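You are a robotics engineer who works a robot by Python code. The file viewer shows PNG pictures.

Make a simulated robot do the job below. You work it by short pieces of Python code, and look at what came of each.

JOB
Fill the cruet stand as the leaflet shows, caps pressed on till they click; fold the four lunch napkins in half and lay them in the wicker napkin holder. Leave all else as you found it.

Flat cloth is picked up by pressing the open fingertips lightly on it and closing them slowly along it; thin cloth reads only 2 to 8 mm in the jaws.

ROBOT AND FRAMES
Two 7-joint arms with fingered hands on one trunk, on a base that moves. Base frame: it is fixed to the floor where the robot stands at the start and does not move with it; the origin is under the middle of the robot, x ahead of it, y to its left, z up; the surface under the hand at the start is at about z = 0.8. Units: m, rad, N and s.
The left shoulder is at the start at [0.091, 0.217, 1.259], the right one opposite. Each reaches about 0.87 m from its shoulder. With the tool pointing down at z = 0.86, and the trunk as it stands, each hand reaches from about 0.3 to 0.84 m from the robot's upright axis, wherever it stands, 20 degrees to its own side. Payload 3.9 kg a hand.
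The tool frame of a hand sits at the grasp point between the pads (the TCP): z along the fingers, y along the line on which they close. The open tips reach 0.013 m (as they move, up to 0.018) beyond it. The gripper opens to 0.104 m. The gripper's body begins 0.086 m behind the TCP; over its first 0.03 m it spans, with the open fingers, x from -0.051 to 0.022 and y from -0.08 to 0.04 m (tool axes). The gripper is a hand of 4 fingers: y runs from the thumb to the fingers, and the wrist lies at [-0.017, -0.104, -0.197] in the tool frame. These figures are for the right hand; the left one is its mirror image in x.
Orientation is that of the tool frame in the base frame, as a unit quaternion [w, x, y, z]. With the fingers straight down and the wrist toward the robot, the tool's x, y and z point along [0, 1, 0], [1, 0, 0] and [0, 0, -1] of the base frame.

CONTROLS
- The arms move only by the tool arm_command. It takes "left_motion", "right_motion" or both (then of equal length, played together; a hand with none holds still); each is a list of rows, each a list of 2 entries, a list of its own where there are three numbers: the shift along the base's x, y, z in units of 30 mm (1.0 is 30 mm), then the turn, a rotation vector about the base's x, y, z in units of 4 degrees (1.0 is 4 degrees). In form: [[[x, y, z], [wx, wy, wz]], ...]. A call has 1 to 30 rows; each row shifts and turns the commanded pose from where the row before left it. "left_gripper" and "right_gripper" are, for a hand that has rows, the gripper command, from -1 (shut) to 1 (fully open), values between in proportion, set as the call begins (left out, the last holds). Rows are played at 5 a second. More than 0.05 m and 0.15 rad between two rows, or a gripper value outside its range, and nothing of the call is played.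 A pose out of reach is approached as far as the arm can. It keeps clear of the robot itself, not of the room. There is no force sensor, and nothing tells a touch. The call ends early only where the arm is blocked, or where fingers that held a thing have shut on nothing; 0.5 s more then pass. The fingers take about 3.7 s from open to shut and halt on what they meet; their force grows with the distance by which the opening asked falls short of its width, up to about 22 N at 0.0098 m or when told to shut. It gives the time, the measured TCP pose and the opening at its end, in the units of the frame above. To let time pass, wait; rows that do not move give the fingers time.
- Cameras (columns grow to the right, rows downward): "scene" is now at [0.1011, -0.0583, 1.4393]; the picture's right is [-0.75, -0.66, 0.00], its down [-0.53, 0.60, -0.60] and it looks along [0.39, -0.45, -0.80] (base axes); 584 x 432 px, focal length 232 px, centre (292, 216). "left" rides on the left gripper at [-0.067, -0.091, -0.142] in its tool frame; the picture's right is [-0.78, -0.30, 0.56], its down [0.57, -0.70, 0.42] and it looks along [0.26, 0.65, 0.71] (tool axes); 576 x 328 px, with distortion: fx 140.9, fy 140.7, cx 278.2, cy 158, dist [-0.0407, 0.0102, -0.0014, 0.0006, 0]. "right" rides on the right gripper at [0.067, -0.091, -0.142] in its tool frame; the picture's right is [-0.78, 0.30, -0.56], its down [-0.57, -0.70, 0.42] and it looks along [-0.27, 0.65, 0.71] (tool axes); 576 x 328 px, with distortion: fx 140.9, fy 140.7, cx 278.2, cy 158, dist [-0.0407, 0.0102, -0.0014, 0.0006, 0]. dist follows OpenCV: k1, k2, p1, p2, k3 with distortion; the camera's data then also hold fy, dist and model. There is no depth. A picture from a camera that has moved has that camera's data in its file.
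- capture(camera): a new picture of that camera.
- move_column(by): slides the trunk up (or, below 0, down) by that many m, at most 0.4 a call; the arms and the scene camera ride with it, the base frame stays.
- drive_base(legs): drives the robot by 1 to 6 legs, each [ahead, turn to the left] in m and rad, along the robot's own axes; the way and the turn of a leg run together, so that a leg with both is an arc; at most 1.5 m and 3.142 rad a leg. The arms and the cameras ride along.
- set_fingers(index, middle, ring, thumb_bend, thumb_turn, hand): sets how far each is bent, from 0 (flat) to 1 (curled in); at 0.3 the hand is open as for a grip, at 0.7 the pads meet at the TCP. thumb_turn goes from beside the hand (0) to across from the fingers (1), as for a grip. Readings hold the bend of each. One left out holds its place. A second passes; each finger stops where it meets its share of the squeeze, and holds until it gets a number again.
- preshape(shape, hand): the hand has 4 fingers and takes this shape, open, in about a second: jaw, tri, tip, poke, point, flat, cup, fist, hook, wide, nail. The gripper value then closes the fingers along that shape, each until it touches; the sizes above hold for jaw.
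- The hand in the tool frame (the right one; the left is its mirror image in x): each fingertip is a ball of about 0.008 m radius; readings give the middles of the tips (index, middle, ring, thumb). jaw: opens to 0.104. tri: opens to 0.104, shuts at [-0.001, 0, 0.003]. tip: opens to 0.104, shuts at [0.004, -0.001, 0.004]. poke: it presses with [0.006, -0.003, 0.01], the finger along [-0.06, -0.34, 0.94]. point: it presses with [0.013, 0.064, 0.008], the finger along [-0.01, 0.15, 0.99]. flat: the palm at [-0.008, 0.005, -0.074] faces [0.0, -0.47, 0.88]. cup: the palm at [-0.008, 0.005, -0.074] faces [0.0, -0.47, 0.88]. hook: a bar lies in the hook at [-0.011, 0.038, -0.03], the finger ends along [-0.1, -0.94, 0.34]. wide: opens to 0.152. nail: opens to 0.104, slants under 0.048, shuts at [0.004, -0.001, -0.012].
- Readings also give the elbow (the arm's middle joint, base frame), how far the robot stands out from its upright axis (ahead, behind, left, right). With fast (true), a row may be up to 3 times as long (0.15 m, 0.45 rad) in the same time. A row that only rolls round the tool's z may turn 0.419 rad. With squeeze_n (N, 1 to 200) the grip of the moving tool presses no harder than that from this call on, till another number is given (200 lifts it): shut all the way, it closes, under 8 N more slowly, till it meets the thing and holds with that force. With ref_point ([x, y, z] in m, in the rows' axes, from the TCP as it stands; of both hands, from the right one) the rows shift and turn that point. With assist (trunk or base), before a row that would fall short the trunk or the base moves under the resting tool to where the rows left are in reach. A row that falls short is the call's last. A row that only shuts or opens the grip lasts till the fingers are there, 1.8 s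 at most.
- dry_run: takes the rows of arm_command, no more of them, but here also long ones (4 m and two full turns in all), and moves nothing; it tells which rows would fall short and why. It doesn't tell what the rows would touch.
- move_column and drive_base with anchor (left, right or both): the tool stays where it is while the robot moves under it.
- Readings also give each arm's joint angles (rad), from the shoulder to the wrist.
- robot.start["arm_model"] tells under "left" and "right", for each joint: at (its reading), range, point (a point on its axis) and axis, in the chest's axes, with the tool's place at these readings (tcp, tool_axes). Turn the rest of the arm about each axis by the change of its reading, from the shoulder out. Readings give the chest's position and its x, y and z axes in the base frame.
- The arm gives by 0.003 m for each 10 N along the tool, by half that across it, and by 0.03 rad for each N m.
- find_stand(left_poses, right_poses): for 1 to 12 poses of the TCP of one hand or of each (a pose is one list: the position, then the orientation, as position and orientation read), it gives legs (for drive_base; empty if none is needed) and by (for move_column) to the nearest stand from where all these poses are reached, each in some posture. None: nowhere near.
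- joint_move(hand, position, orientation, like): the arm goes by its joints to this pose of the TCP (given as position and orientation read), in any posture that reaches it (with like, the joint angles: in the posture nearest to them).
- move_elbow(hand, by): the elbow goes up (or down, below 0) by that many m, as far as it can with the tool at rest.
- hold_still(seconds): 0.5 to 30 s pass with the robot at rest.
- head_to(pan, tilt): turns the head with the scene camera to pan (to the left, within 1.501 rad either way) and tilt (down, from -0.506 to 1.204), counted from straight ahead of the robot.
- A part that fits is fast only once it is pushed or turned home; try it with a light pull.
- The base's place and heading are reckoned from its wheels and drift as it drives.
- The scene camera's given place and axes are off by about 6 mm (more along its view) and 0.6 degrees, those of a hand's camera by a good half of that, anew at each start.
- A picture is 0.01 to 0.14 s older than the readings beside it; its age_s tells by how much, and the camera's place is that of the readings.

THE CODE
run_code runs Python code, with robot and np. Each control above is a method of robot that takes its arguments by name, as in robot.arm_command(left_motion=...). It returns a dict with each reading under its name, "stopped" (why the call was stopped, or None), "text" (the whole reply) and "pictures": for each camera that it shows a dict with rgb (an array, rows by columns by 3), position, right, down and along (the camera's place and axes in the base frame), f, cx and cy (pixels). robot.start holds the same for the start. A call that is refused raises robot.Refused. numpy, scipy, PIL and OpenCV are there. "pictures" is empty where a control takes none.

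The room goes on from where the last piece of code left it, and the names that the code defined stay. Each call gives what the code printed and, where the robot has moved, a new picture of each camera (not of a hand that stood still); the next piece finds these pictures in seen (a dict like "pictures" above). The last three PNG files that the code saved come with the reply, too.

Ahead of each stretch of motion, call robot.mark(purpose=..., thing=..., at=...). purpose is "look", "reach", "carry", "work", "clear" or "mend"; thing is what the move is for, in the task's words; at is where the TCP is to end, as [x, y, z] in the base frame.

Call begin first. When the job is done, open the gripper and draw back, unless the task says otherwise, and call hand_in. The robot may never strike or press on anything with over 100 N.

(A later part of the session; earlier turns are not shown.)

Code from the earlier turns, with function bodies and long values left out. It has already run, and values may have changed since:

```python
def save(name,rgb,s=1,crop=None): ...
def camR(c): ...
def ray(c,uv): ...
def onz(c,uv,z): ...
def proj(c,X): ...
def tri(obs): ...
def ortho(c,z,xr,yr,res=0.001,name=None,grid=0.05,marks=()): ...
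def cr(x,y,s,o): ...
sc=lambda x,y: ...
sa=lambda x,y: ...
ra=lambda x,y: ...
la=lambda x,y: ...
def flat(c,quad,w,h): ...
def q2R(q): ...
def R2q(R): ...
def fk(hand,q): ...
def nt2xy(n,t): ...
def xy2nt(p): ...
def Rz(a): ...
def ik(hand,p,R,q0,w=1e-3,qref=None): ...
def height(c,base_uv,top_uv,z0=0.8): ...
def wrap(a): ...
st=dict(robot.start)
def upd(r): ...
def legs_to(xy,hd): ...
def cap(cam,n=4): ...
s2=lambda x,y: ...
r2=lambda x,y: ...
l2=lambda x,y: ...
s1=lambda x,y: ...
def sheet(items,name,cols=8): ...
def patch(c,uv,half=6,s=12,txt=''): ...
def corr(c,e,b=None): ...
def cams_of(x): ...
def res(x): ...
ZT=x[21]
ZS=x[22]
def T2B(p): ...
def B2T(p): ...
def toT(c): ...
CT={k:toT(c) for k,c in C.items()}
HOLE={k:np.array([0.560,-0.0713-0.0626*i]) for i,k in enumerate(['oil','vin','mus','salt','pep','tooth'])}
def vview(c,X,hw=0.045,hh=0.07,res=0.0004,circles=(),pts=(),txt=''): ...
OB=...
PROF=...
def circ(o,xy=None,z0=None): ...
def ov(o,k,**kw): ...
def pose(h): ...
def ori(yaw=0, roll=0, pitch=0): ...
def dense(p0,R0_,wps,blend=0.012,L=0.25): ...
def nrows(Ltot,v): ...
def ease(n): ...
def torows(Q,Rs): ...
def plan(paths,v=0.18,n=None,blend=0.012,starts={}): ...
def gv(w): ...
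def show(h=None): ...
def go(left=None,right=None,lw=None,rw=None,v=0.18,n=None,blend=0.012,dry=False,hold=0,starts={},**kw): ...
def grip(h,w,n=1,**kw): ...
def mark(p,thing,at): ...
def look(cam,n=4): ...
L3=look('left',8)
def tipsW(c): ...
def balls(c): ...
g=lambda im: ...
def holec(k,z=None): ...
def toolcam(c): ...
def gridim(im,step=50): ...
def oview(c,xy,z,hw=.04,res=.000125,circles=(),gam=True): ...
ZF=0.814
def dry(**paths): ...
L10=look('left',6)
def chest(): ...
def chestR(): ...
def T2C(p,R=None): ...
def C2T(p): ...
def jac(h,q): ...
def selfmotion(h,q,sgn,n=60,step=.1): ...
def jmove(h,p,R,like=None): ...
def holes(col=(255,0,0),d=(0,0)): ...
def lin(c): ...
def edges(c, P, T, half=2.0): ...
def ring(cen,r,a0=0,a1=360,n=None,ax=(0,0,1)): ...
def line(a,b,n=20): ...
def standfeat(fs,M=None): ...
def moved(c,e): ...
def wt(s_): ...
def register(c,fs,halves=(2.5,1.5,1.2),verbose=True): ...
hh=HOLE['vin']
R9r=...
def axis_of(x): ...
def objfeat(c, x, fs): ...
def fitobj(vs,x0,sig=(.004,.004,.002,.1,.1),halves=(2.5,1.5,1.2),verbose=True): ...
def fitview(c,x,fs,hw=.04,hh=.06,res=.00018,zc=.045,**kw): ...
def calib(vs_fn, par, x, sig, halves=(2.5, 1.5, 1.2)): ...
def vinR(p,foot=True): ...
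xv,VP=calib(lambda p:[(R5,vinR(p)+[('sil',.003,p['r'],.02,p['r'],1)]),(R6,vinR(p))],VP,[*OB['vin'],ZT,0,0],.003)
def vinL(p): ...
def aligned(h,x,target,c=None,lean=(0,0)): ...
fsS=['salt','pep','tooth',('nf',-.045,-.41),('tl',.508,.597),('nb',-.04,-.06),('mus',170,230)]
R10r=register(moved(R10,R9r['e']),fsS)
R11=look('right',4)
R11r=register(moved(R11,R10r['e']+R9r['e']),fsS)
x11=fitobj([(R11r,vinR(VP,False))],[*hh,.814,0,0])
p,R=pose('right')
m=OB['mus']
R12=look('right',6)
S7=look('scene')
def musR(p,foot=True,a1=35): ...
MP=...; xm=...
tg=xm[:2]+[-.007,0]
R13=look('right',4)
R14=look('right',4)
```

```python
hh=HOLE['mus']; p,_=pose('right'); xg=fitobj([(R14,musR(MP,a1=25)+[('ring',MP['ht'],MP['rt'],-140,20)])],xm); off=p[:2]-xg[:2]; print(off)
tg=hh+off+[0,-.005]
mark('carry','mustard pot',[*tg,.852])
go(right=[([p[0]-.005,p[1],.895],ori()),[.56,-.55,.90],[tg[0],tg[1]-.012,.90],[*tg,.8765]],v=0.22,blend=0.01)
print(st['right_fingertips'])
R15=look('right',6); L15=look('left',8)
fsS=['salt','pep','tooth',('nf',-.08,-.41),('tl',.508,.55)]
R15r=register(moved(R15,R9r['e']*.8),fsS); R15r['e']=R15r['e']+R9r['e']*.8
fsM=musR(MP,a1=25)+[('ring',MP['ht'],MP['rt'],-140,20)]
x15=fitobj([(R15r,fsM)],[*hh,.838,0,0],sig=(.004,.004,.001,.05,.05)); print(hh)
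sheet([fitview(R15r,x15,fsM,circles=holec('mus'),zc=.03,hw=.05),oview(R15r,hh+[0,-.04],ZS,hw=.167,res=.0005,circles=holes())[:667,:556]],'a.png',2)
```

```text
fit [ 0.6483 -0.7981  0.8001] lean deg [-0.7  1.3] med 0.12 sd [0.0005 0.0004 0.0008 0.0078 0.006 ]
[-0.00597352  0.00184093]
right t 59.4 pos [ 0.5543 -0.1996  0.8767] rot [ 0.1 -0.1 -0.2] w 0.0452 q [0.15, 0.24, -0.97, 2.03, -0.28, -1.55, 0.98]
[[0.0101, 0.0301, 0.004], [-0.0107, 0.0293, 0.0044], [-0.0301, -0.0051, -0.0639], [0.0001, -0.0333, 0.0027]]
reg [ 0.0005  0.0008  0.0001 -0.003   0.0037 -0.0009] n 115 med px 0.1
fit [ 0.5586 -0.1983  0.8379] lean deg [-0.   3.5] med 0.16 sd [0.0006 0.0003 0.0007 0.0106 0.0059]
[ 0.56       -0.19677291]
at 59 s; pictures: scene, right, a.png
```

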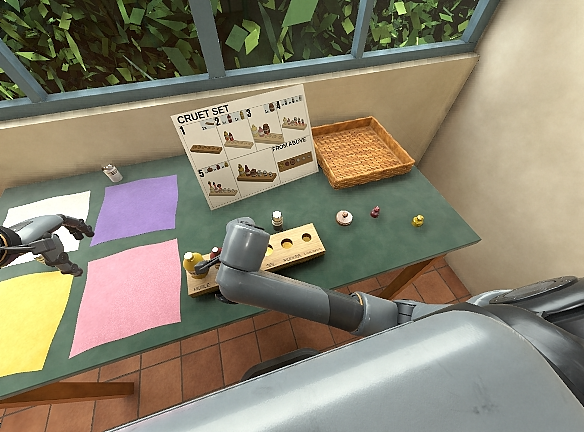

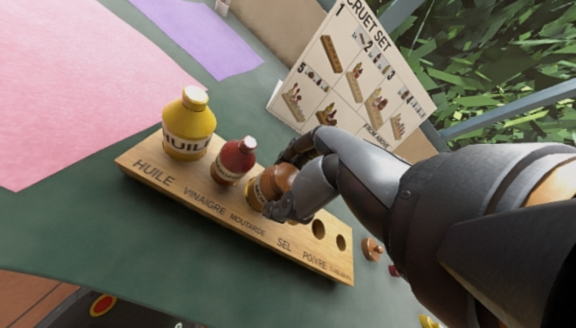

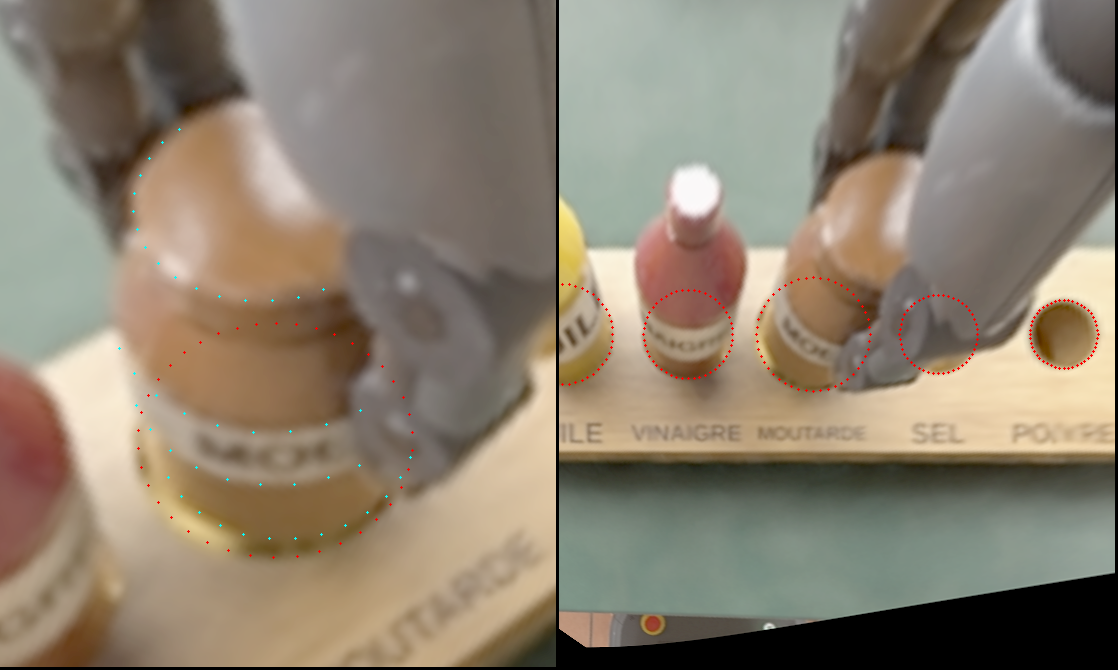

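```python
fsS=['pep','tooth',('nf',-.045,-.41),('tl',.508,.55),('mus',100,170),('nb',-.158,-.178),'tr']
R15r=register(moved(R15,R9r['e']*.8),fsS); R15r['e']=R15r['e']+R9r['e']*.8
MP2=dict(MP,rt2=MP['rt'],ht2=MP['ht'])
def musH(p): return musR(p,a1=20)[:2]+[('ring',0,p['r'],-65,35),('ring',p['ht'],p['rt'],-170,-110),('ring',p['ht2'],p['rt2'],-60,20)]
xm2,MP2=calib(lambda p:[(R13,musH(p)),(R14,musH(p)),(R12,musH(p)+[('ring',0,p['r'],35,70),('ring',p['ht'],p['rt'],120,190)])],MP2,xm,.002)
fitobj([(R14,musH(MP2))],xm2)
x15=fitobj([(R15r,musH(MP2))],[*hh,.838,0,0],sig=(.004,.004,.001,.05,.05)); print(hh)
sheet([g(vview(toolcam(c),[0,0,-.005],hw=.045,hh=.05,res=.00015)) for c in(R14,R15)],'a.png',2)
sheet([oview(R15r,hh,ZS,hw=.045,res=.00015,circles=holes()+[(*x15[:2],.0263,(0,255,255))])],'b.png',1)
```

```text
reg [-0.0004 -0.0005  0.0004  0.0012 -0.0006  0.0003] n 134 med px 0.1
[ 0.6498 -0.7977] {'r': 0.0272, 'rl': 0.0277, 'h1': 0.0227, 'h2': 0.0398, 'ht': 0.065, 'rt': 0.0207, 'rt2': 0.0202, 'ht2': 0.0629}
fit [ 0.6484 -0.7978  0.8016] lean deg [-0.2  0.1] med 0.09 sd [0.0005 0.0003 0.0006 0.0068 0.0056]
fit [ 0.5587 -0.198   0.8394] lean deg [0.1 1.7] med 0.11 sd [0.0006 0.0004 0.0008 0.0095 0.0081]
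[ 0.56       -0.19677291]
at 59 s; pictures: a.png, b.png
```

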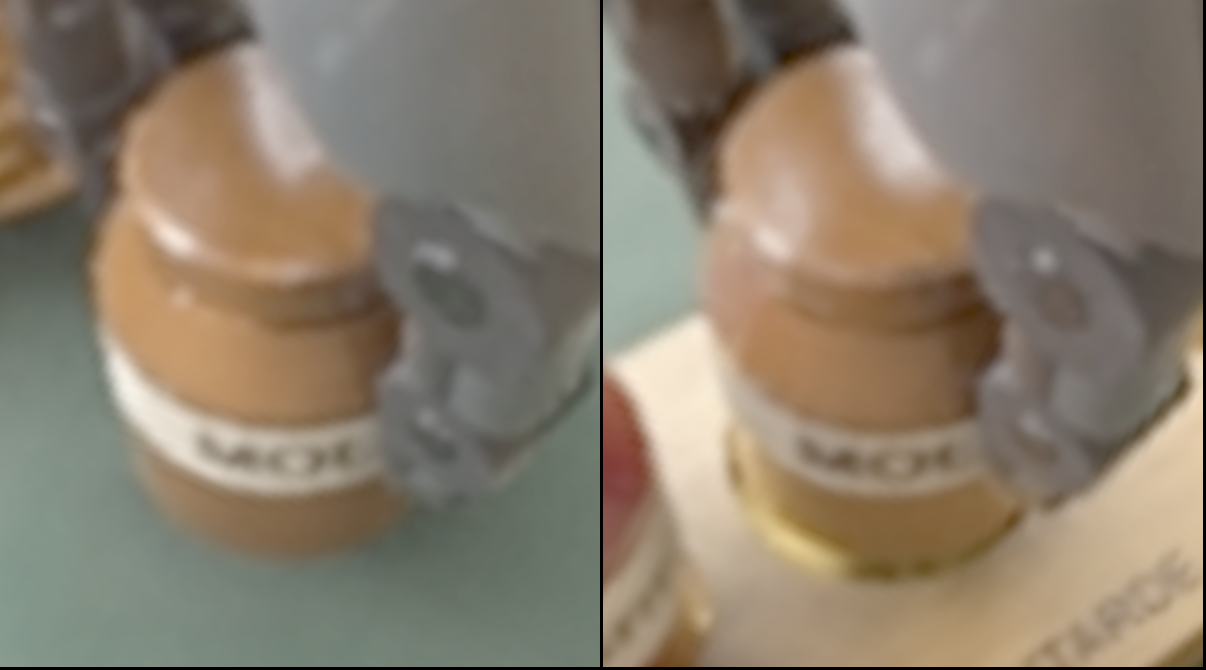

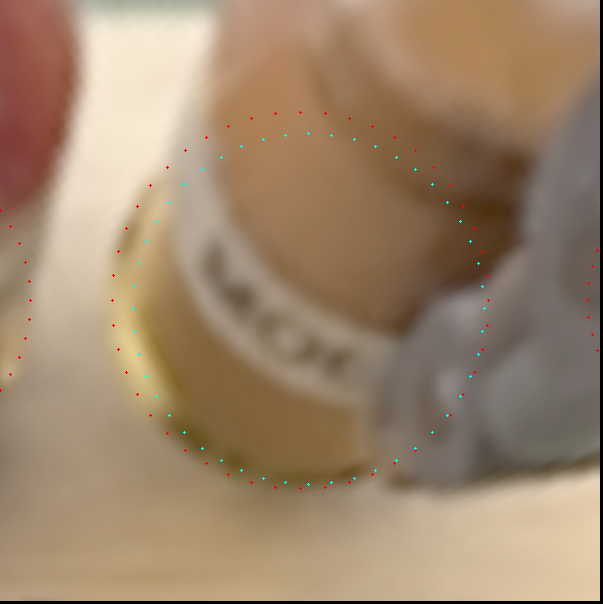

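```python
p,R=pose('right'); q=p+[.001,.001,0]
go(right=[(q+[0,0,-.002],R),q+[0,0,-.0095]],v=0.04,blend=0)
p2,_=pose('right'); print('aimed',q[2]-.0095)
if p2[2]-(q[2]-.0095)<.0012:
    go(right=[(p2+[0,0,-.0155],R)],v=0.06); print('aimed',q[2]-.025)
R16=look('right',4)
sheet([g(vview(toolcam(c),[0,0,-.005],hw=.045,hh=.05,res=.0002)) for c in(R15,R16)],'a.png',2)
```

```text
right t 60.2 pos [ 0.5549 -0.1995  0.8673] rot [ 0.1 -0.1 -0.1] w 0.0452 q [0.14, 0.25, -0.97, 2.01, -0.29, -1.52, 0.98]
aimed 0.8672000000000001
right t 60.8 pos [ 0.5554 -0.1992  0.8519] rot [ 0.1 -0.1 -0.1] w 0.0452 q [0.13, 0.26, -0.98, 1.98, -0.3, -1.48, 1.0]
aimed 0.8517
at 61 s; pictures: scene, right, a.png
```

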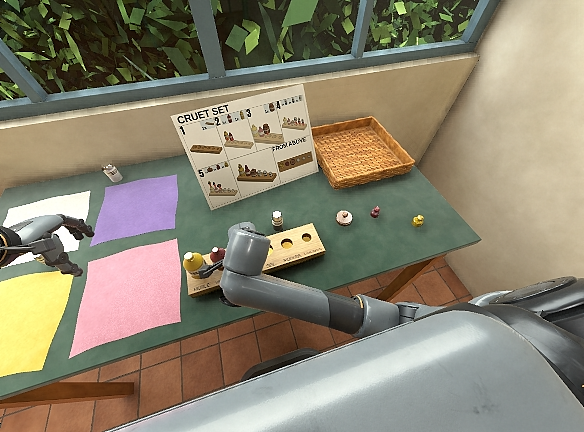

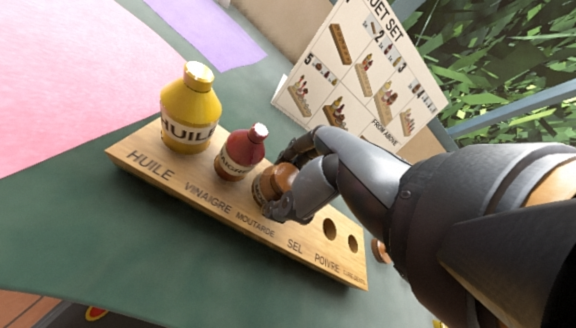

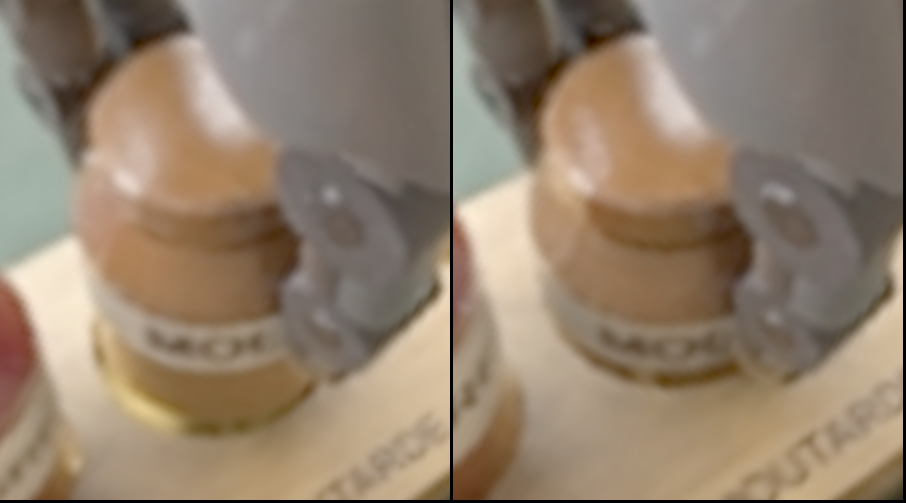

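```python
p,R=pose('right'); o=np.array(OB['pep'])
mark('clear','mustard pot',[p[0],p[1],.92])
go(right=[(p+[0,0,-.001],R)],n=2)
grip('right',0.074)
mark('reach','pepper shaker',[*o,.852])
tg=o+[-.007,-.004]
go(right=[([p[0],p[1],.925],ori()),[*tg,.925],[*tg,.895]],v=0.2,blend=.014)
R17=look('right',6)
R17r=register(moved(R17,R9r['e']*.6),['salt','pep',('nb',-.23,-.40),('nf',-.15,-.3)]); R17r['e']+=R9r['e']*.6; print(R17r['e'].round(4))
sheet([g(vview(R17r,[*o,.85],hw=.07,hh=.07,res=.00022,circles=circ('pep'),pts=tipsW(R17))),g(vview(R17r,[*HOLE['mus'],.85],hw=.07,hh=.07,res=.00022,circles=circ('mus',HOLE['mus'],ZF)+holec('mus')))],'a.png',2)
```

```text
right t 61.6 pos [ 0.5549 -0.1991  0.851 ] rot [ 0.1 -0.2 -0.1] w 0.0448 q [0.13, 0.26, -0.98, 1.98, -0.3, -1.48, 1.0]
right t 63.0 w 0.0764 [[0.0109, 0.0434, 0.0033], [-0.0107, 0.0454, 0.0043], [-0.0295, -0.0069, -0.0549], [-0.0002, -0.0464, 0.0031]]
right t 65.0 pos [ 0.6379 -0.3234  0.8951] rot [ 0.1 -0.1 -0.1] w 0.0768 q [0.18, 0.38, -0.61, 2.04, 0.01, -1.44, 0.72]
reg [-0.0022 -0.0002  0.0011 -0.0001 -0.0134  0.003 ] n 108 med px 0.11
[-0.0024  0.0035  0.0001 -0.0032 -0.0133  0.0035]
at 65 s; pictures: scene, right, a.png
```

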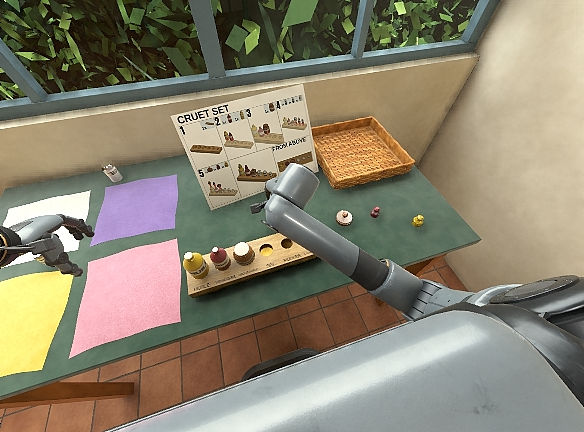

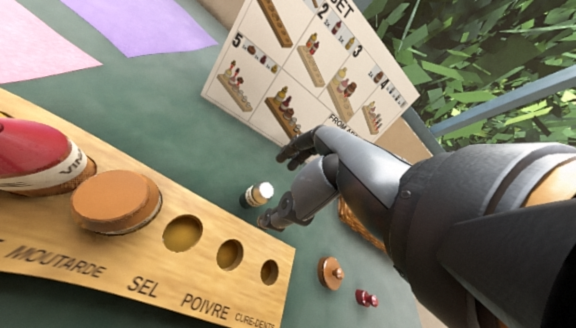

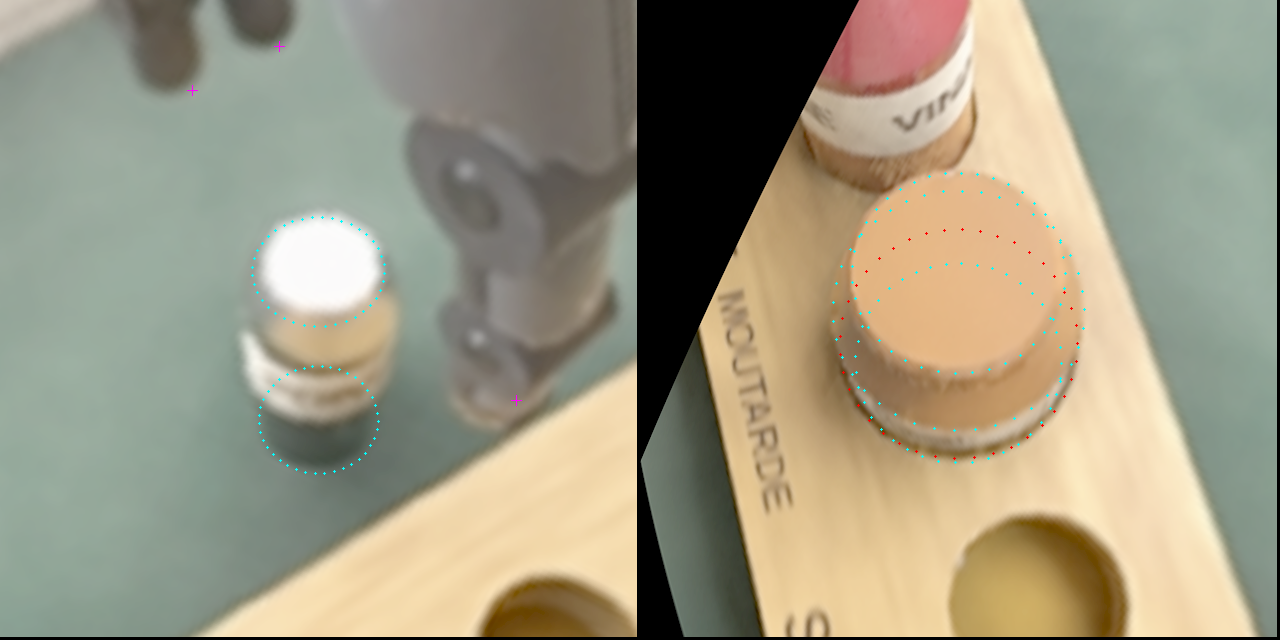

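```python
def regT(c,fs,e0):
    d=register(moved(c,e0),fs); d['e']=d['e']+e0; return d
def toread(c,X): return np.array(X)-(c['e'][:3]+np.cross(c['e'][3:],np.array(X)-c['position']))
o3=toread(R17r,[*o,.85]); print(o3)
go(right=[([o3[0]-.007,o3[1]-.0005,.88],ori()),[o3[0]-.007,o3[1]-.0005,.852]],rw=0.056,v=0.1)
R18=look('right',4)
grip('right',0,squeeze_n=12); R19=look('right',4); show('right')
PP=dict(r=.0152,rl=.0165,h1=.028,h2=.046,ht=.067,rt=.0125)
def pepH(p): return [('ring',p['h1'],p['rl'],-75,30),('ring',p['h2'],p['rl'],-75,30),('ring',0,p['r'],-80,60),('sil',.003,p['r'],.02,p['r'],-1),('sil',p['h1']+.002,p['rl'],p['h2']-.002,p['rl'],-1)]
sheet([fitview(c,[*o3[:2],ZT,0,0],pepH(PP),zc=.035,hh=.05,res=.00015) for c in(R18,R19)],'b.png',2)
```

```text
[ 0.64401646 -0.3220062   0.84833639]
right t 66.1 pos [ 0.6363 -0.3225  0.8518] rot [ 0.   0.  -0.1] w 0.056 q [0.14, 0.38, -0.64, 1.95, -0.04, -1.32, 0.74]
right t 68.2 w 0.0204 [[0.0077, 0.0192, 0.0055], [-0.0113, 0.0171, 0.004], [-0.0304, -0.0069, -0.0591], [0.0001, -0.0227, 0.0028]]
right t 68.2 pos [ 0.6365 -0.3225  0.852 ] rot [-0.1 -0.1 -0.1] w 0.0204 q [0.14, 0.38, -0.64, 1.95, -0.04, -1.32, 0.74]
at 68 s; pictures: scene, right, b.png
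```

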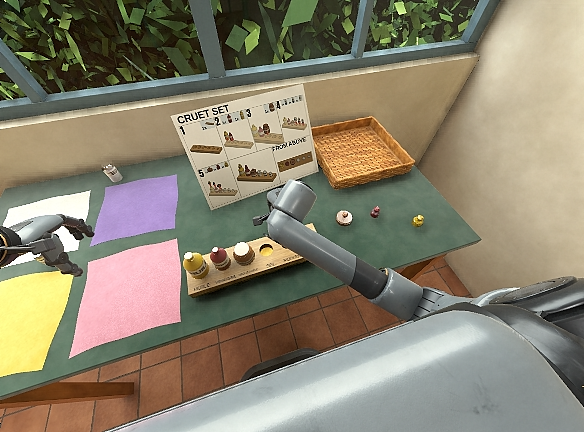

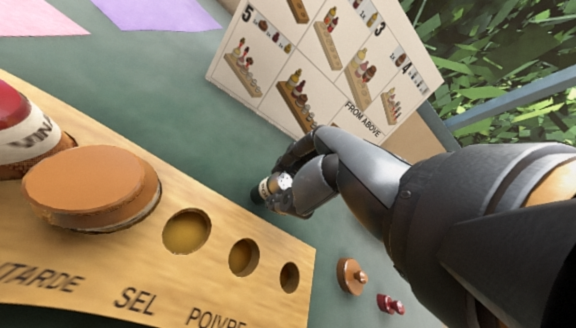

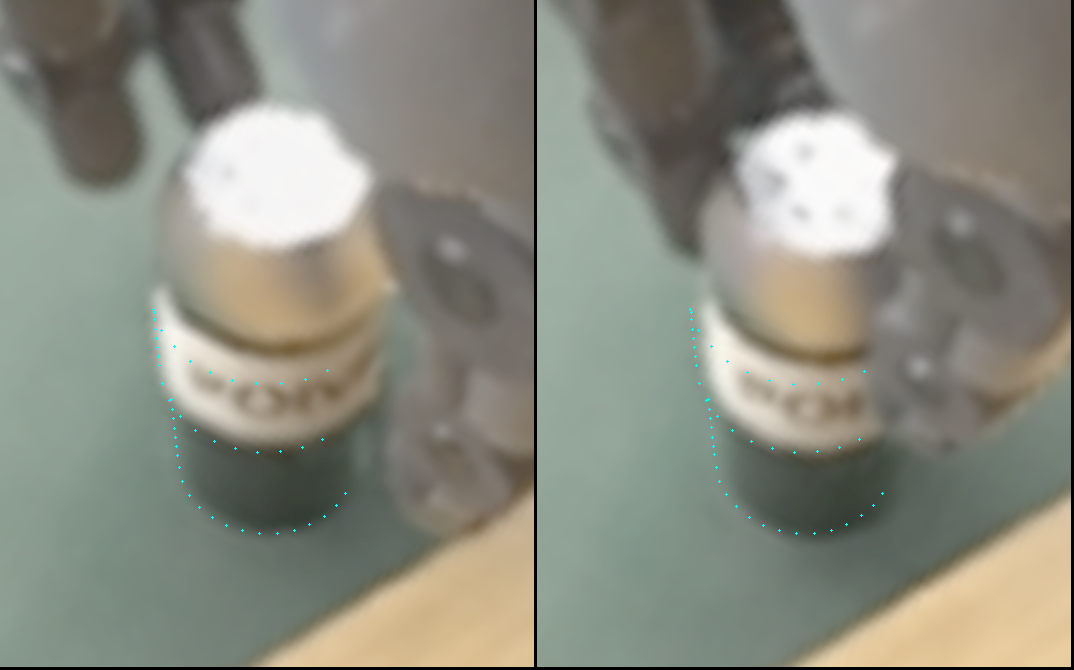

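```python
PP.update(h1=.030,h2=.053)
xp,PP=calib(lambda p:[(R18,pepH(p)+[('sil',.003,p['r'],.018,p['r'],1),('ring',p['ht'],p['rt'],0,350)])],PP,[*o3[:2],ZT,0,0],.002)
fsP=pepH(PP)+[('ring',PP['ht'],PP['rt'],-40,30),('ring',PP['ht'],PP['rt'],150,210)]
xg=fitobj([(R19,fsP)],xp,sig=(.004,.004,.001,.05,.05))
hh=HOLE['pep']; p,_=pose('right'); off=p[:2]-xg[:2]; tg=hh+off+[0,-.0035]
mark('carry','pepper shaker',[*tg,.866])
go(right=[([*p[:2],.902],ori()),[*tg,.902],[*tg,.8895]],v=0.12,blend=0.006)
print(st['right_fingertips'])
R20=look('right',6)
fsS=['salt',('nf',-.06,-.41),('nb',-.225,-.28),'tr',('tooth',150,270),('pep',90,200)]
R20r=regT(R20,fsS,R9r['e']*.7); print(R20r['e'].round(4))
x20=fitobj([(R20r,fsP)],[*hh,.838,0,0],sig=(.004,.004,.001,.05,.05)); print(hh)
sheet([fitview(R20r,x20,fsP,circles=holec('pep'),zc=.03,hw=.05),oview(R20r,hh,ZS,hw=.1,res=.0003,circles=holes())[:667,:556]],'a.png',2)
```

```text
[ 0.6435 -0.3229] {'r': 0.0154, 'rl': 0.017, 'h1': 0.0321, 'h2': 0.0525, 'ht': 0.0696, 'rt': 0.0117}
fit [ 0.6417 -0.3233  0.8013] lean deg [-0.4 -0.3] med 0.09 sd [0.0004 0.0002 0.0009 0.0054 0.0046]
right t 70.3 pos [ 0.5549 -0.3246  0.8892] rot [-0.2  0.5 -0.1] w 0.0204 q [-0.04, 0.45, -0.69, 2.27, -0.12, -1.47, 0.76]
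[[0.0077, 0.0192, 0.0055], [-0.0112, 0.0158, 0.0043], [-0.0302, -0.0047, -0.0638], [-0.0002, -0.0217, 0.0029]]
reg [ 0.0006 -0.0022  0.0012  0.0054  0.0001  0.0017] n 104 med px 0.1
[0.0003 0.0021 0.     0.0017 0.0002 0.0023]
fit [ 0.5606 -0.3228  0.8381] lean deg [-0.3 -0.2] med 0.1 sd [0.0004 0.0003 0.0007 0.0057 0.0059]
[ 0.56       -0.32205806]
at 70 s; pictures: scene, right, a.png
```

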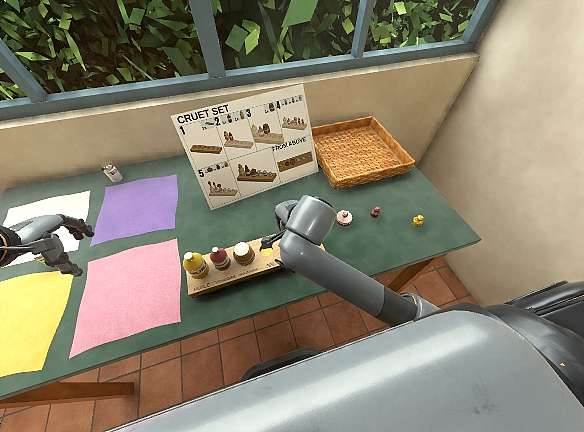

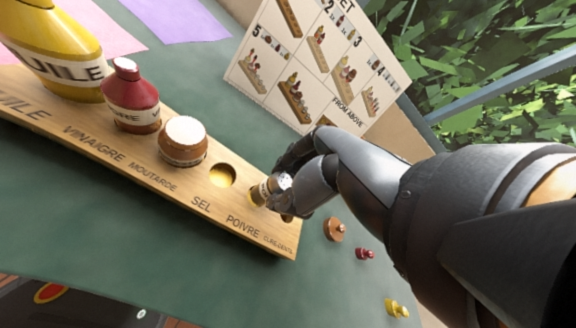

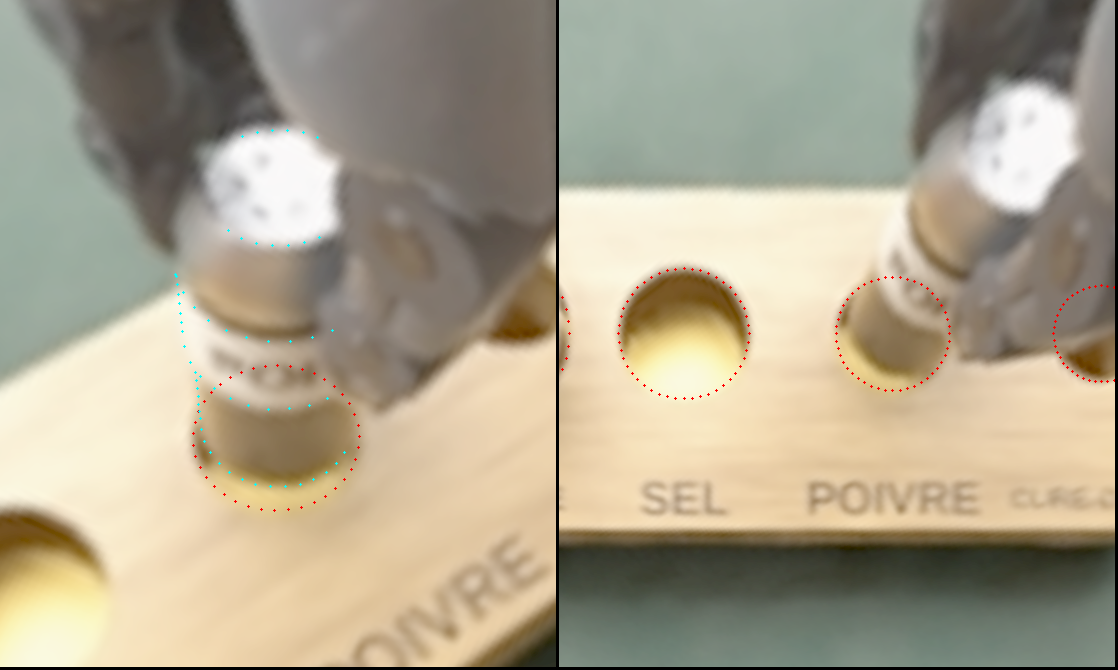

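```python
def insert(h,x,hole,first=.005):
    p,R=pose(h); q=p+[hole[0]-x[0],hole[1]-x[1],0]; gap=x[2]-ZS
    go(**{h:[(q+[0,0,-min(.002,gap/2)],R),q+[0,0,-gap-first]]},v=0.04,blend=0)
    p2,_=pose(h); err=p2[2]-(q[2]-gap-first); print('short by',round(err,4))
    if err<.0012:
        z=q[2]-(x[2]-ZF)-.0015; go(**{h:[([*p2[:2],z],R)]},v=0.06); print('short by',round(pose(h)[0][2]-z,4)); return True
    return False
if insert('right',x20,hh):
    R21=look('right',4)
    sheet([g(vview(toolcam(c),[0,0,-.015],hw=.045,hh=.05,res=.0002)) for c in(R20,R21)],'a.png',2)
S8=look('scene')
sheet([g(vview(c,X,hw=.05,hh=.06,res=.0004,circles=[(*X[:2],ZT,r),(*X[:2],ZT+h,r)])) for X,r,h,cs in (([.742,.339,.83],.0128,.052,(CT['S0'],CT['S1'],S8,CT['L2'],L3)),([1.056,.198,.83],.018,.057,(CT['S0'],S8,CT['R0'],L10,R9r))) for c in cs],'b.png',5)
```

```text
right t 71.1 pos [ 0.554  -0.3241  0.8788] rot [-0.2  0.5 -0.1] w 0.0204 q [-0.05, 0.45, -0.7, 2.25, -0.13, -1.43, 0.77]
short by -0.0002
right t 71.9 pos [ 0.5542 -0.3239  0.8645] rot [-0.2  0.5 -0.1] w 0.02 q [-0.07, 0.45, -0.71, 2.21, -0.14, -1.39, 0.78]
short by 0.0009
at 72 s; pictures: scene, right, a.png, b.png
```

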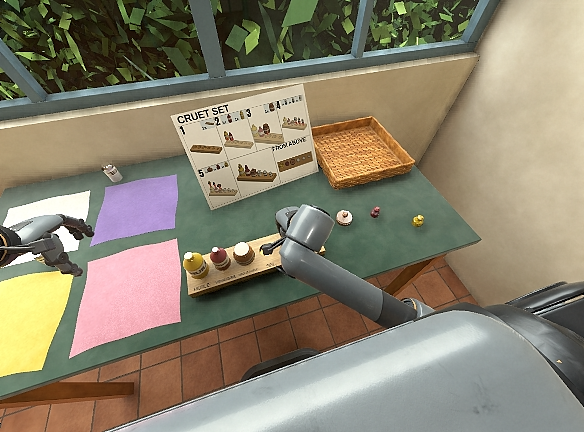

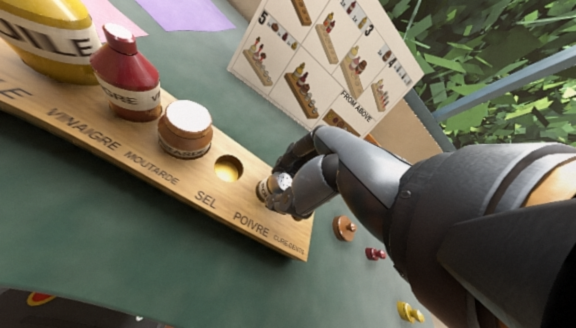

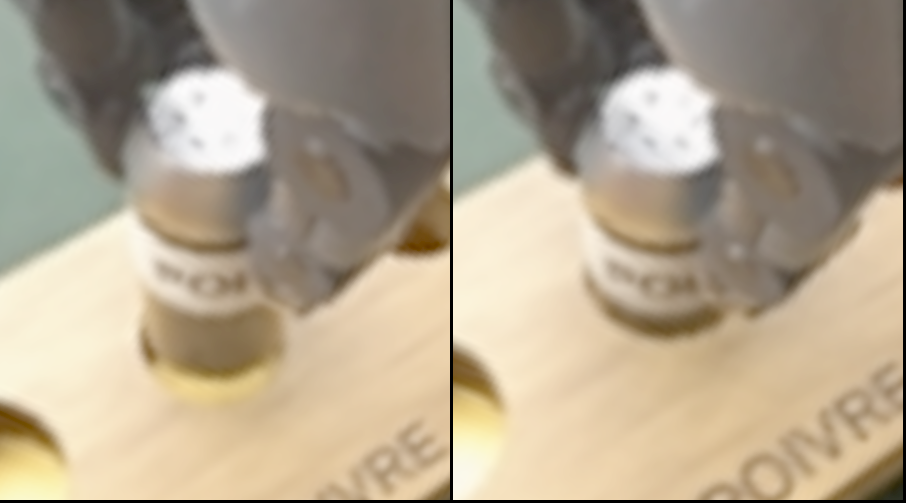

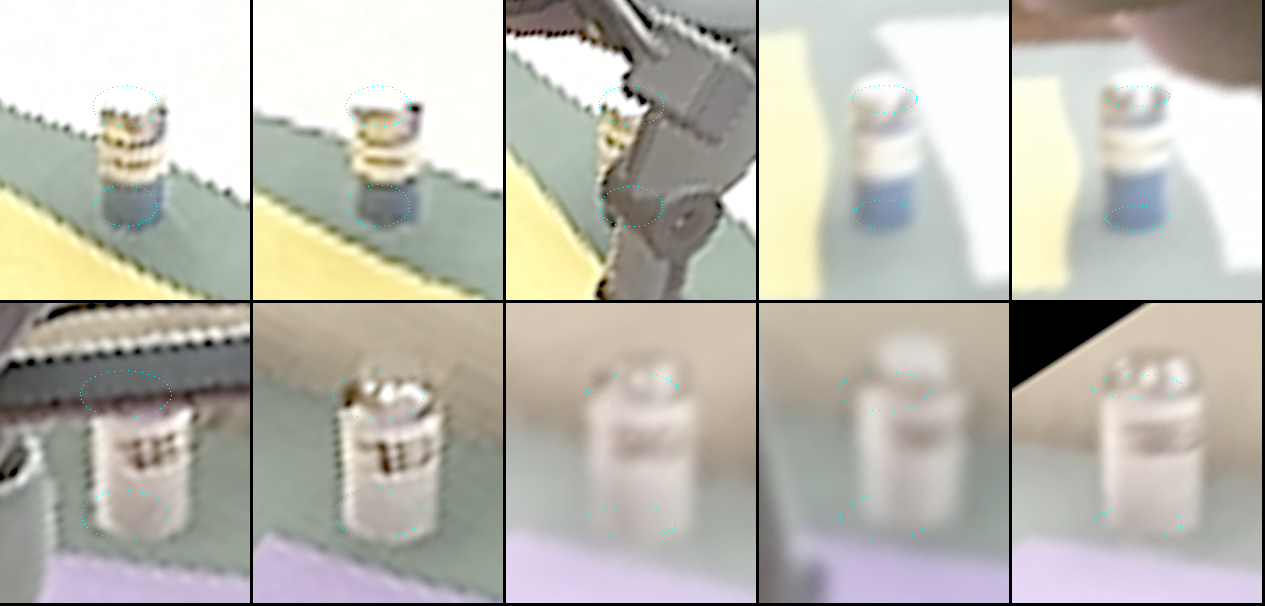

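```python
OB['tooth']=[.741,.338]; OB['salt']=[1.058,.192]; PROF['tooth']=[(0,.0128),(.057,.010)]; PROF['salt']=[(0,.018),(.068,.014)]
p,R=pose('right'); o=np.array(OB['tooth'])
mark('clear','pepper shaker',[.55,-.70,.95])
grip('right',0.058)
mark('reach','toothpick holder',[*o,.843])
go(right=[([p[0],p[1],.95],ori()),[.55,-.70,.95]],left=[([o[0]-.007,o[1],.95],ori()),[o[0]-.007,o[1],.885]],lw=0.055,v=0.2,blend=.014)
L16=look('left',8); R22=look('right',6)
sheet([g(vview(L16,[*o,.85],hw=.07,hh=.07,res=.00022,circles=circ('tooth'),pts=tipsW(L16)))],'a.png',1)
```

```text
right t 73.5 w 0.0572 [[0.0092, 0.0375, 0.0038], [-0.0112, 0.0357, 0.0037], [-0.0301, -0.0064, -0.0541], [0.0, -0.0377, 0.0029]]
DRY 15 left hand would fall short: row 8, 9, 10, 11, 14 (row 8: joint 7 at its end (1 is at the shoulder); short by 0.027 m and 0.017 rad; another posture of the arm reaches the last pose; with assist the robot looks for a place from which the rows are in reach)
left fingertips at the last pose, as now bent (base frame): [[0.843, 0.054, 0.881], [0.85, 0.075, 0.881], [0.807, 0.11, 0.939], [0.76, 0.094, 0.882]]
right fingertips at the last pose, as now bent (base frame): [[0.329, -0.844, 0.946], [0.321, -0.863, 0.946], [0.274, -0.868, 1.003], [0.255, -0.829, 0.946]]
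Traceback (most recent call last):
  File "code49", line 7, in <module>
    go(right=[([p[0],p[1],.95],ori()),[.55,-.70,.95]],left=[([o[0]-.007,o[1],.95],ori()),[o[0]-.007,o[1],.885]],lw=0.055,v=0.2,blend=.014)
    ~~^^^^^^^^^^^^^^^^^^^^^^^^^^^^^^^^^^^^^^^^^^^^^^^^^^^^^^^^^^^^^^^^^^^^^^^^^^^^^^^^^^^^^^^^^^^^^^^^^^^^^^^^^^^^^^^^^^^^^^^^^^^^^^^^^^^^
  File "code17", line 46, in go
    if not dry: raise RuntimeError('would fall short')
                ^^^^^^^^^^^^^^^^^^^^^^^^^^^^^^^^^^^^^^
RuntimeError: would fall short
at 74 s; pictures: scene, right
```

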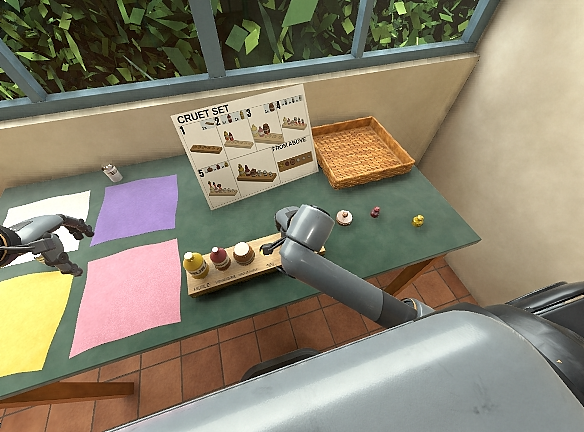

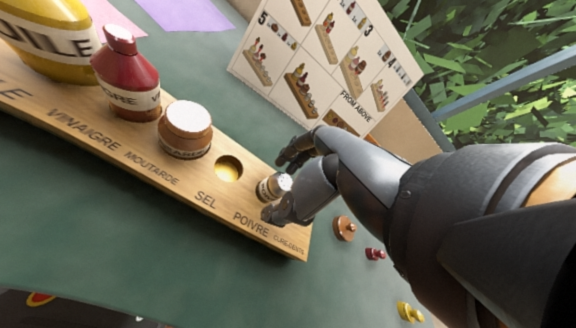

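```python
p,R=pose('right')
mark('clear','pepper shaker',[.55,-.70,.95])
go(right=[([p[0],p[1],.95],ori()),[.55,-.70,.95]],v=0.24,blend=.014)
R22=look('right',6)
def ikT(h,p,R,seed):
    pc,Rc=T2C(p,R); qq,e=ik(h,pc,Rc,seed,w=0.02); return ik(h,pc,Rc,qq,w=0.005)
q=np.array(st['left_joint angles'])
for yaw in (10,20):
  for seed in ([0.3,0.9,0.1,1.2,1.0,-0.9,-0.2],[0.6,1.2,-0.5,1.2,1.2,-0.7,0.2]):
    qq,e=ikT('left',[o[0]-.007,o[1],.93],ori(yaw),seed)
    path=[fk('left',q+(qq-q)*u) for u in np.linspace(0,1,7)]
    print(yaw,qq.round(2),round(e,4),'elbow',path[-1][2][3].round(2),'low',ikT('left',[o[0]-.007,o[1],.843],ori(yaw),qq)[0].round(2))
    print('   ',[C2T(a[0]).round(2).tolist() for a in path],[int(np.degrees(np.arccos(min(1,-a[1][2,2])))) for a in path])
```

```text
right t 76.7 pos [ 0.5501 -0.7006  0.9493] rot [ 0.2 -0.1 -0. ] w 0.0576 q [-0.26, 0.73, 0.41, 2.08, 0.89, -1.31, -0.04]
10 [ 0.23  0.89  0.06  1.45  0.77 -1.13  0.16] 0.0 elbow [ 0.16  0.45 -0.17] low [ 0.23  0.8  -0.01  1.29  0.72 -0.94  0.11]
    [[0.6, 0.12, 0.99], [0.67, -0.02, 1.09], [0.75, -0.06, 1.24], [0.83, 0.05, 1.33], [0.86, 0.22, 1.28], [0.83, 0.34, 1.11], [0.73, 0.34, 0.93]] [0, 48, 98, 132, 109, 56, 0]
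10 [ 0.3   1.37 -0.49  1.5   1.12 -0.77  0.46] 0.0 elbow [ 0.15  0.5  -0.06] low [ 0.31  1.2  -0.58  1.34  1.01 -0.64  0.44]
    [[0.6, 0.12, 0.99], [0.66, 0.02, 1.06], [0.74, 0.02, 1.16], [0.82, 0.11, 1.21], [0.85, 0.25, 1.16], [0.81, 0.33, 1.05], [0.73, 0.34, 0.93]] [0, 47, 89, 111, 92, 48, 0]
20 [ 0.24  0.84  0.06  1.48  0.6  -1.17  0.36] 0.0 elbow [ 0.16  0.44 -0.18] low [ 0.23  0.75 -0.    1.31  0.53 -0.98  0.34]
    [[0.6, 0.12, 0.99], [0.67, -0.02, 1.09], [0.75, -0.07, 1.24], [0.82, 0.03, 1.33], [0.86, 0.21, 1.29], [0.83, 0.33, 1.12], [0.73, 0.34, 0.93]] [0, 49, 99, 134, 110, 56, 0]
20 [ 0.28  1.33 -0.45  1.53  0.93 -0.85  0.72] 0.0 elbow [ 0.15  0.5  -0.07] low [ 0.29  1.16 -0.54  1.36  0.8  -0.72  0.72]
    [[0.6, 0.12, 0.99], [0.66, 0.02, 1.06], [0.74, 0.01, 1.16], [0.82, 0.1, 1.21], [0.84, 0.23, 1.17], [0.81, 0.32, 1.05], [0.73, 0.34, 0.93]] [0, 47, 91, 113, 91, 47, 0]
at 77 s; pictures: scene, right
```

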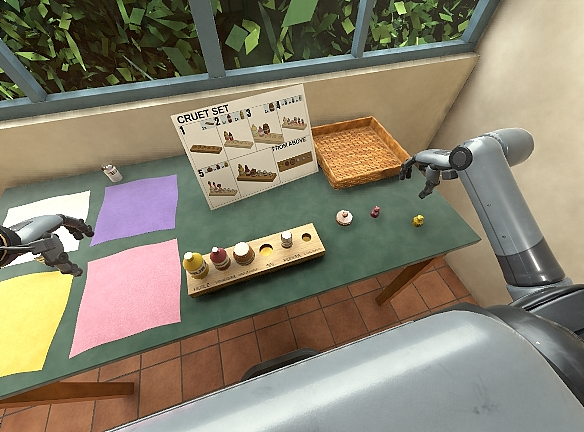

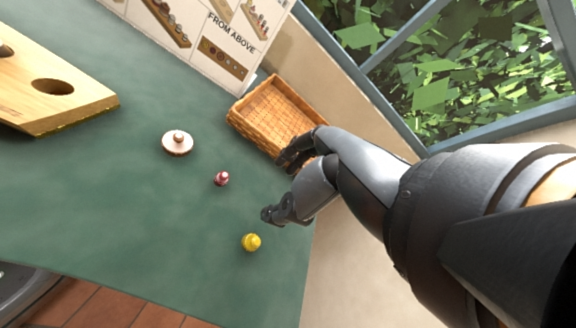

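```python
mark('reach','toothpick holder',[*o,.843])
jmove('left',[o[0]-.007,o[1],.925],ori(10),[0.3,1.2,-0.3,1.48,1.0,-0.9,0.35])
L16=look('left',8)
sheet([g(vview(L16,[*o,.87],hw=.08,hh=.08,res=.00022,circles=circ('tooth'),pts=tipsW(L16)))],'a.png',1)
hh=HOLE['tooth']
dry(left=[[*o,.843],[*o,.96],([.56,-.1,.98],ori()),[*hh,.98],[*hh,.857]]);
```

```text
left t 81.2 pos [0.7339 0.3378 0.925 ] rot [-0.2  0.1 10.2] w 0.0736 q [0.24, 1.27, -0.34, 1.48, 1.05, -0.85, 0.41]
DRY every row is in reach
left
at 81 s; pictures: scene, left, a.png
```

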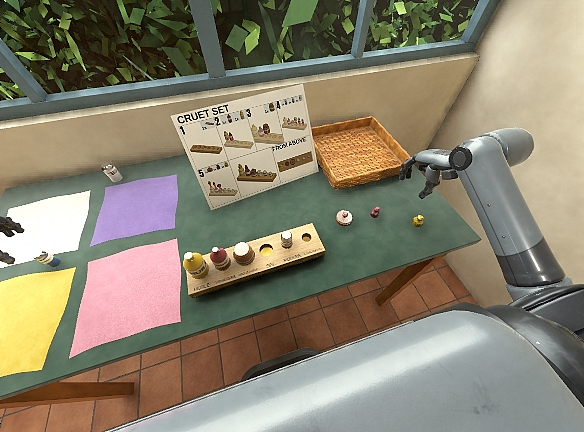

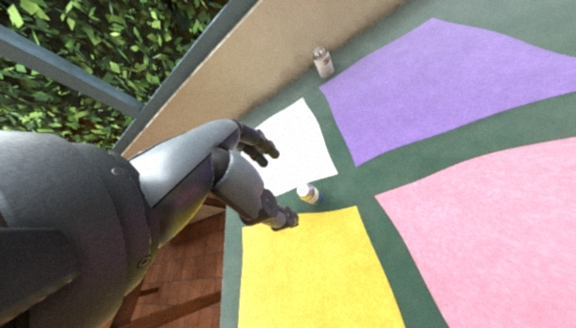

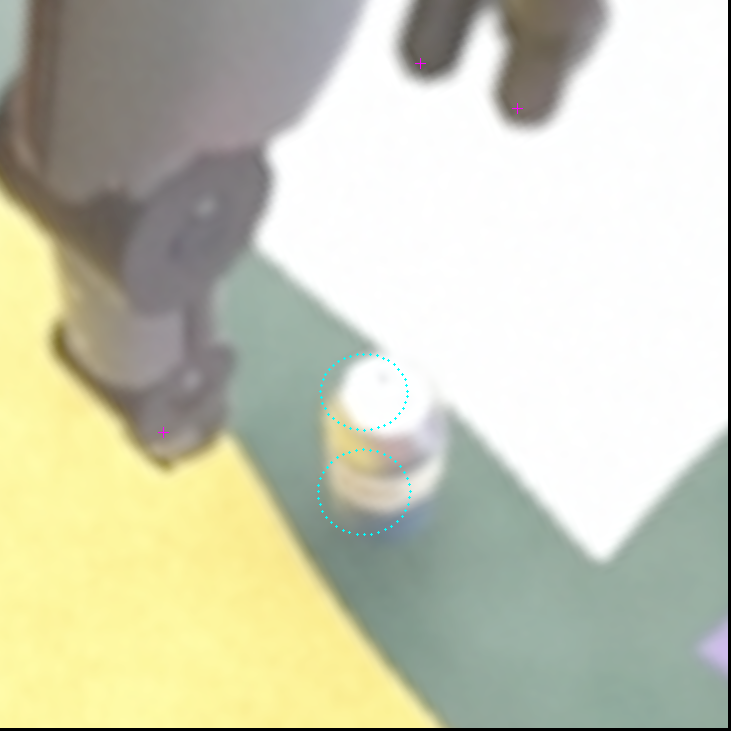

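```python
TP=dict(r=.0128,rl=.014,h1=.026,h2=.043,ht=.057,rt=.010)
def tooH(p,a0=-30,a1=75,sg=1): return [('ring',p['h1'],p['rl'],a0,a1),('ring',p['h2'],p['rl'],a0,a1),('ring',0,p['r'],-60,80),('sil',.003,p['r'],.018,p['r'],sg),('sil',p['h1']+.002,p['rl'],p['h2']-.002,p['rl'],sg)]
xt,TP1=calib(lambda p:[(L16,tooH(p,-70)+[('sil',p['h1']+.002,p['rl'],p['h2']-.002,p['rl'],-1),('ring',p['ht'],p['rt'],-90,60)])],TP,[.744,.3333,ZT,0,0],np.array([.003,.003,.0005,.001,.003,.003,.002,.001]))
tg=xt[:2]+(Rz(np.radians(10))@[-.0075,0,0])[:2]
go(left=[([*tg,.885],ori(10)),[*tg,.842]],lw=0.05,v=0.13)
L17=look('left',8)
grip('left',0,squeeze_n=12); L18=look('left',8); show('left')
sheet([fitview(c,xt,tooH(TP1),zc=.03,hh=.045,hw=.035,res=.00015) for c in(L16,L17,L18)],'b.png',3)
```

```text
[0.7432 0.3327] {'r': 0.0133, 'rl': 0.0148, 'h1': 0.027, 'h2': 0.0453, 'ht': 0.0593, 'rt': 0.0103}
left t 82.7 pos [0.7359 0.331  0.8416] rot [0.2 0.  9.7] w 0.0492 q [0.26, 1.11, -0.43, 1.34, 0.94, -0.72, 0.38]
left t 84.8 w 0.0168 [[-0.0087, 0.0169, 0.0042], [0.0106, 0.0129, 0.0038], [0.0303, -0.0068, -0.0584], [0.0009, -0.0201, 0.0036]]
left t 84.8 pos [0.7362 0.3311 0.8419] rot [0.3 0.1 9.7] w 0.0168 q [0.26, 1.11, -0.43, 1.34, 0.94, -0.72, 0.38]
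at 85 s; pictures: scene, left, b.png
```

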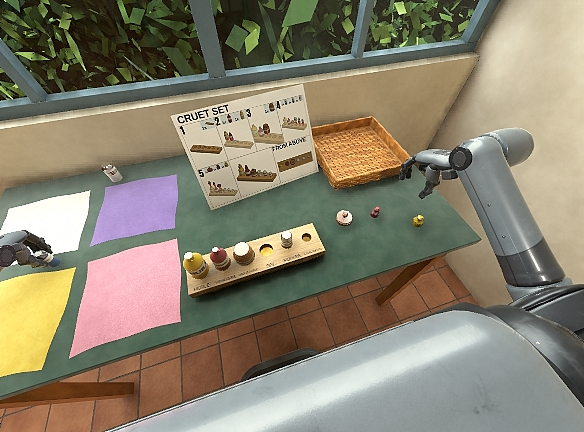

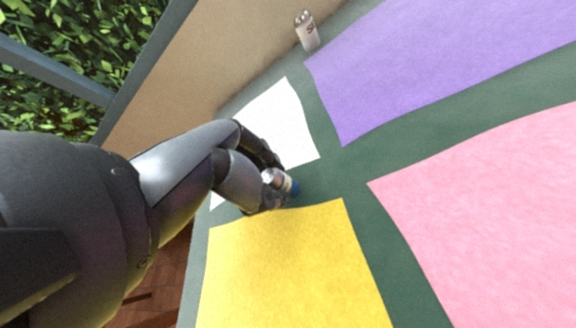

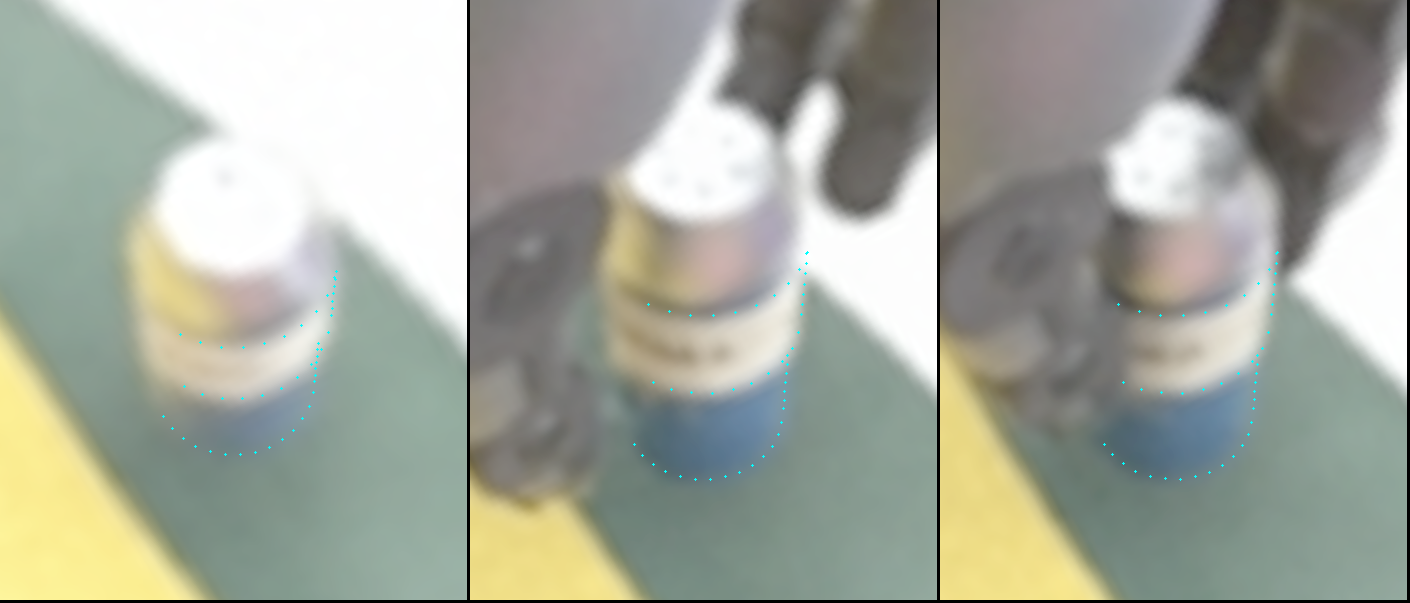

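```python
xt,TP1=calib(lambda p:[(L16,tooH(p,-70)+[('ring',p['ht'],p['rt'],-90,60)]),(L17,tooH(p,-70)+[('ring',p['ht'],p['rt'],-50,140)])],TP1,xt,.0015)
fsT=tooH(TP1,-25)+[('ring',TP1['ht'],TP1['rt'],-40,30),('ring',TP1['ht'],TP1['rt'],160,200)]
xg=fitobj([(L18,fsT)],xt,sig=(.004,.004,.001,.05,.05))
hh=HOLE['tooth']; p,_=pose('left'); off=(Rz(np.radians(-10))@(p-xg[:3]))[:2]; tg=hh+off; print(off)
mark('carry','toothpick holder',[*tg,.856])
go(left=[([*p[:2],.92],ori(10)),([.62,.03,.985],ori()),[*(tg+[0,.06]),.97],[*tg,.94],[*tg,.88]],v=0.25,blend=0.015)
print(st['left_fingertips'])
L19=look('left',8); R23=look('right',6)
sheet([oview(L19,hh+[0,.05],ZS,hw=.12,res=.0004,circles=holes()),oview(R23,hh+[0,.05],ZS,hw=.12,res=.0004,circles=holes())],'a.png',2)
```

```text
[0.743  0.3329] {'r': 0.0137, 'rl': 0.0147, 'h1': 0.0266, 'h2': 0.0444, 'ht': 0.0597, 'rt': 0.0103}
fit [0.7425 0.3335 0.8014] lean deg [ 0.5 -0.9] med 0.12 sd [0.0004 0.0004 0.0008 0.0066 0.0083]
[-0.00666833 -0.00134635]
left t 89.9 pos [ 0.5535 -0.3862  0.8799] rot [-0.2 -0.1  0.2] w 0.0168 q [0.92, 0.1, -1.43, 1.65, 0.24, -1.66, 1.72]
[[-0.0087, 0.0169, 0.0042], [0.0115, 0.0121, 0.0041], [0.0296, -0.0051, -0.0634], [0.0009, -0.0201, 0.0036]]
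at 90 s; pictures: scene, left, a.png
```

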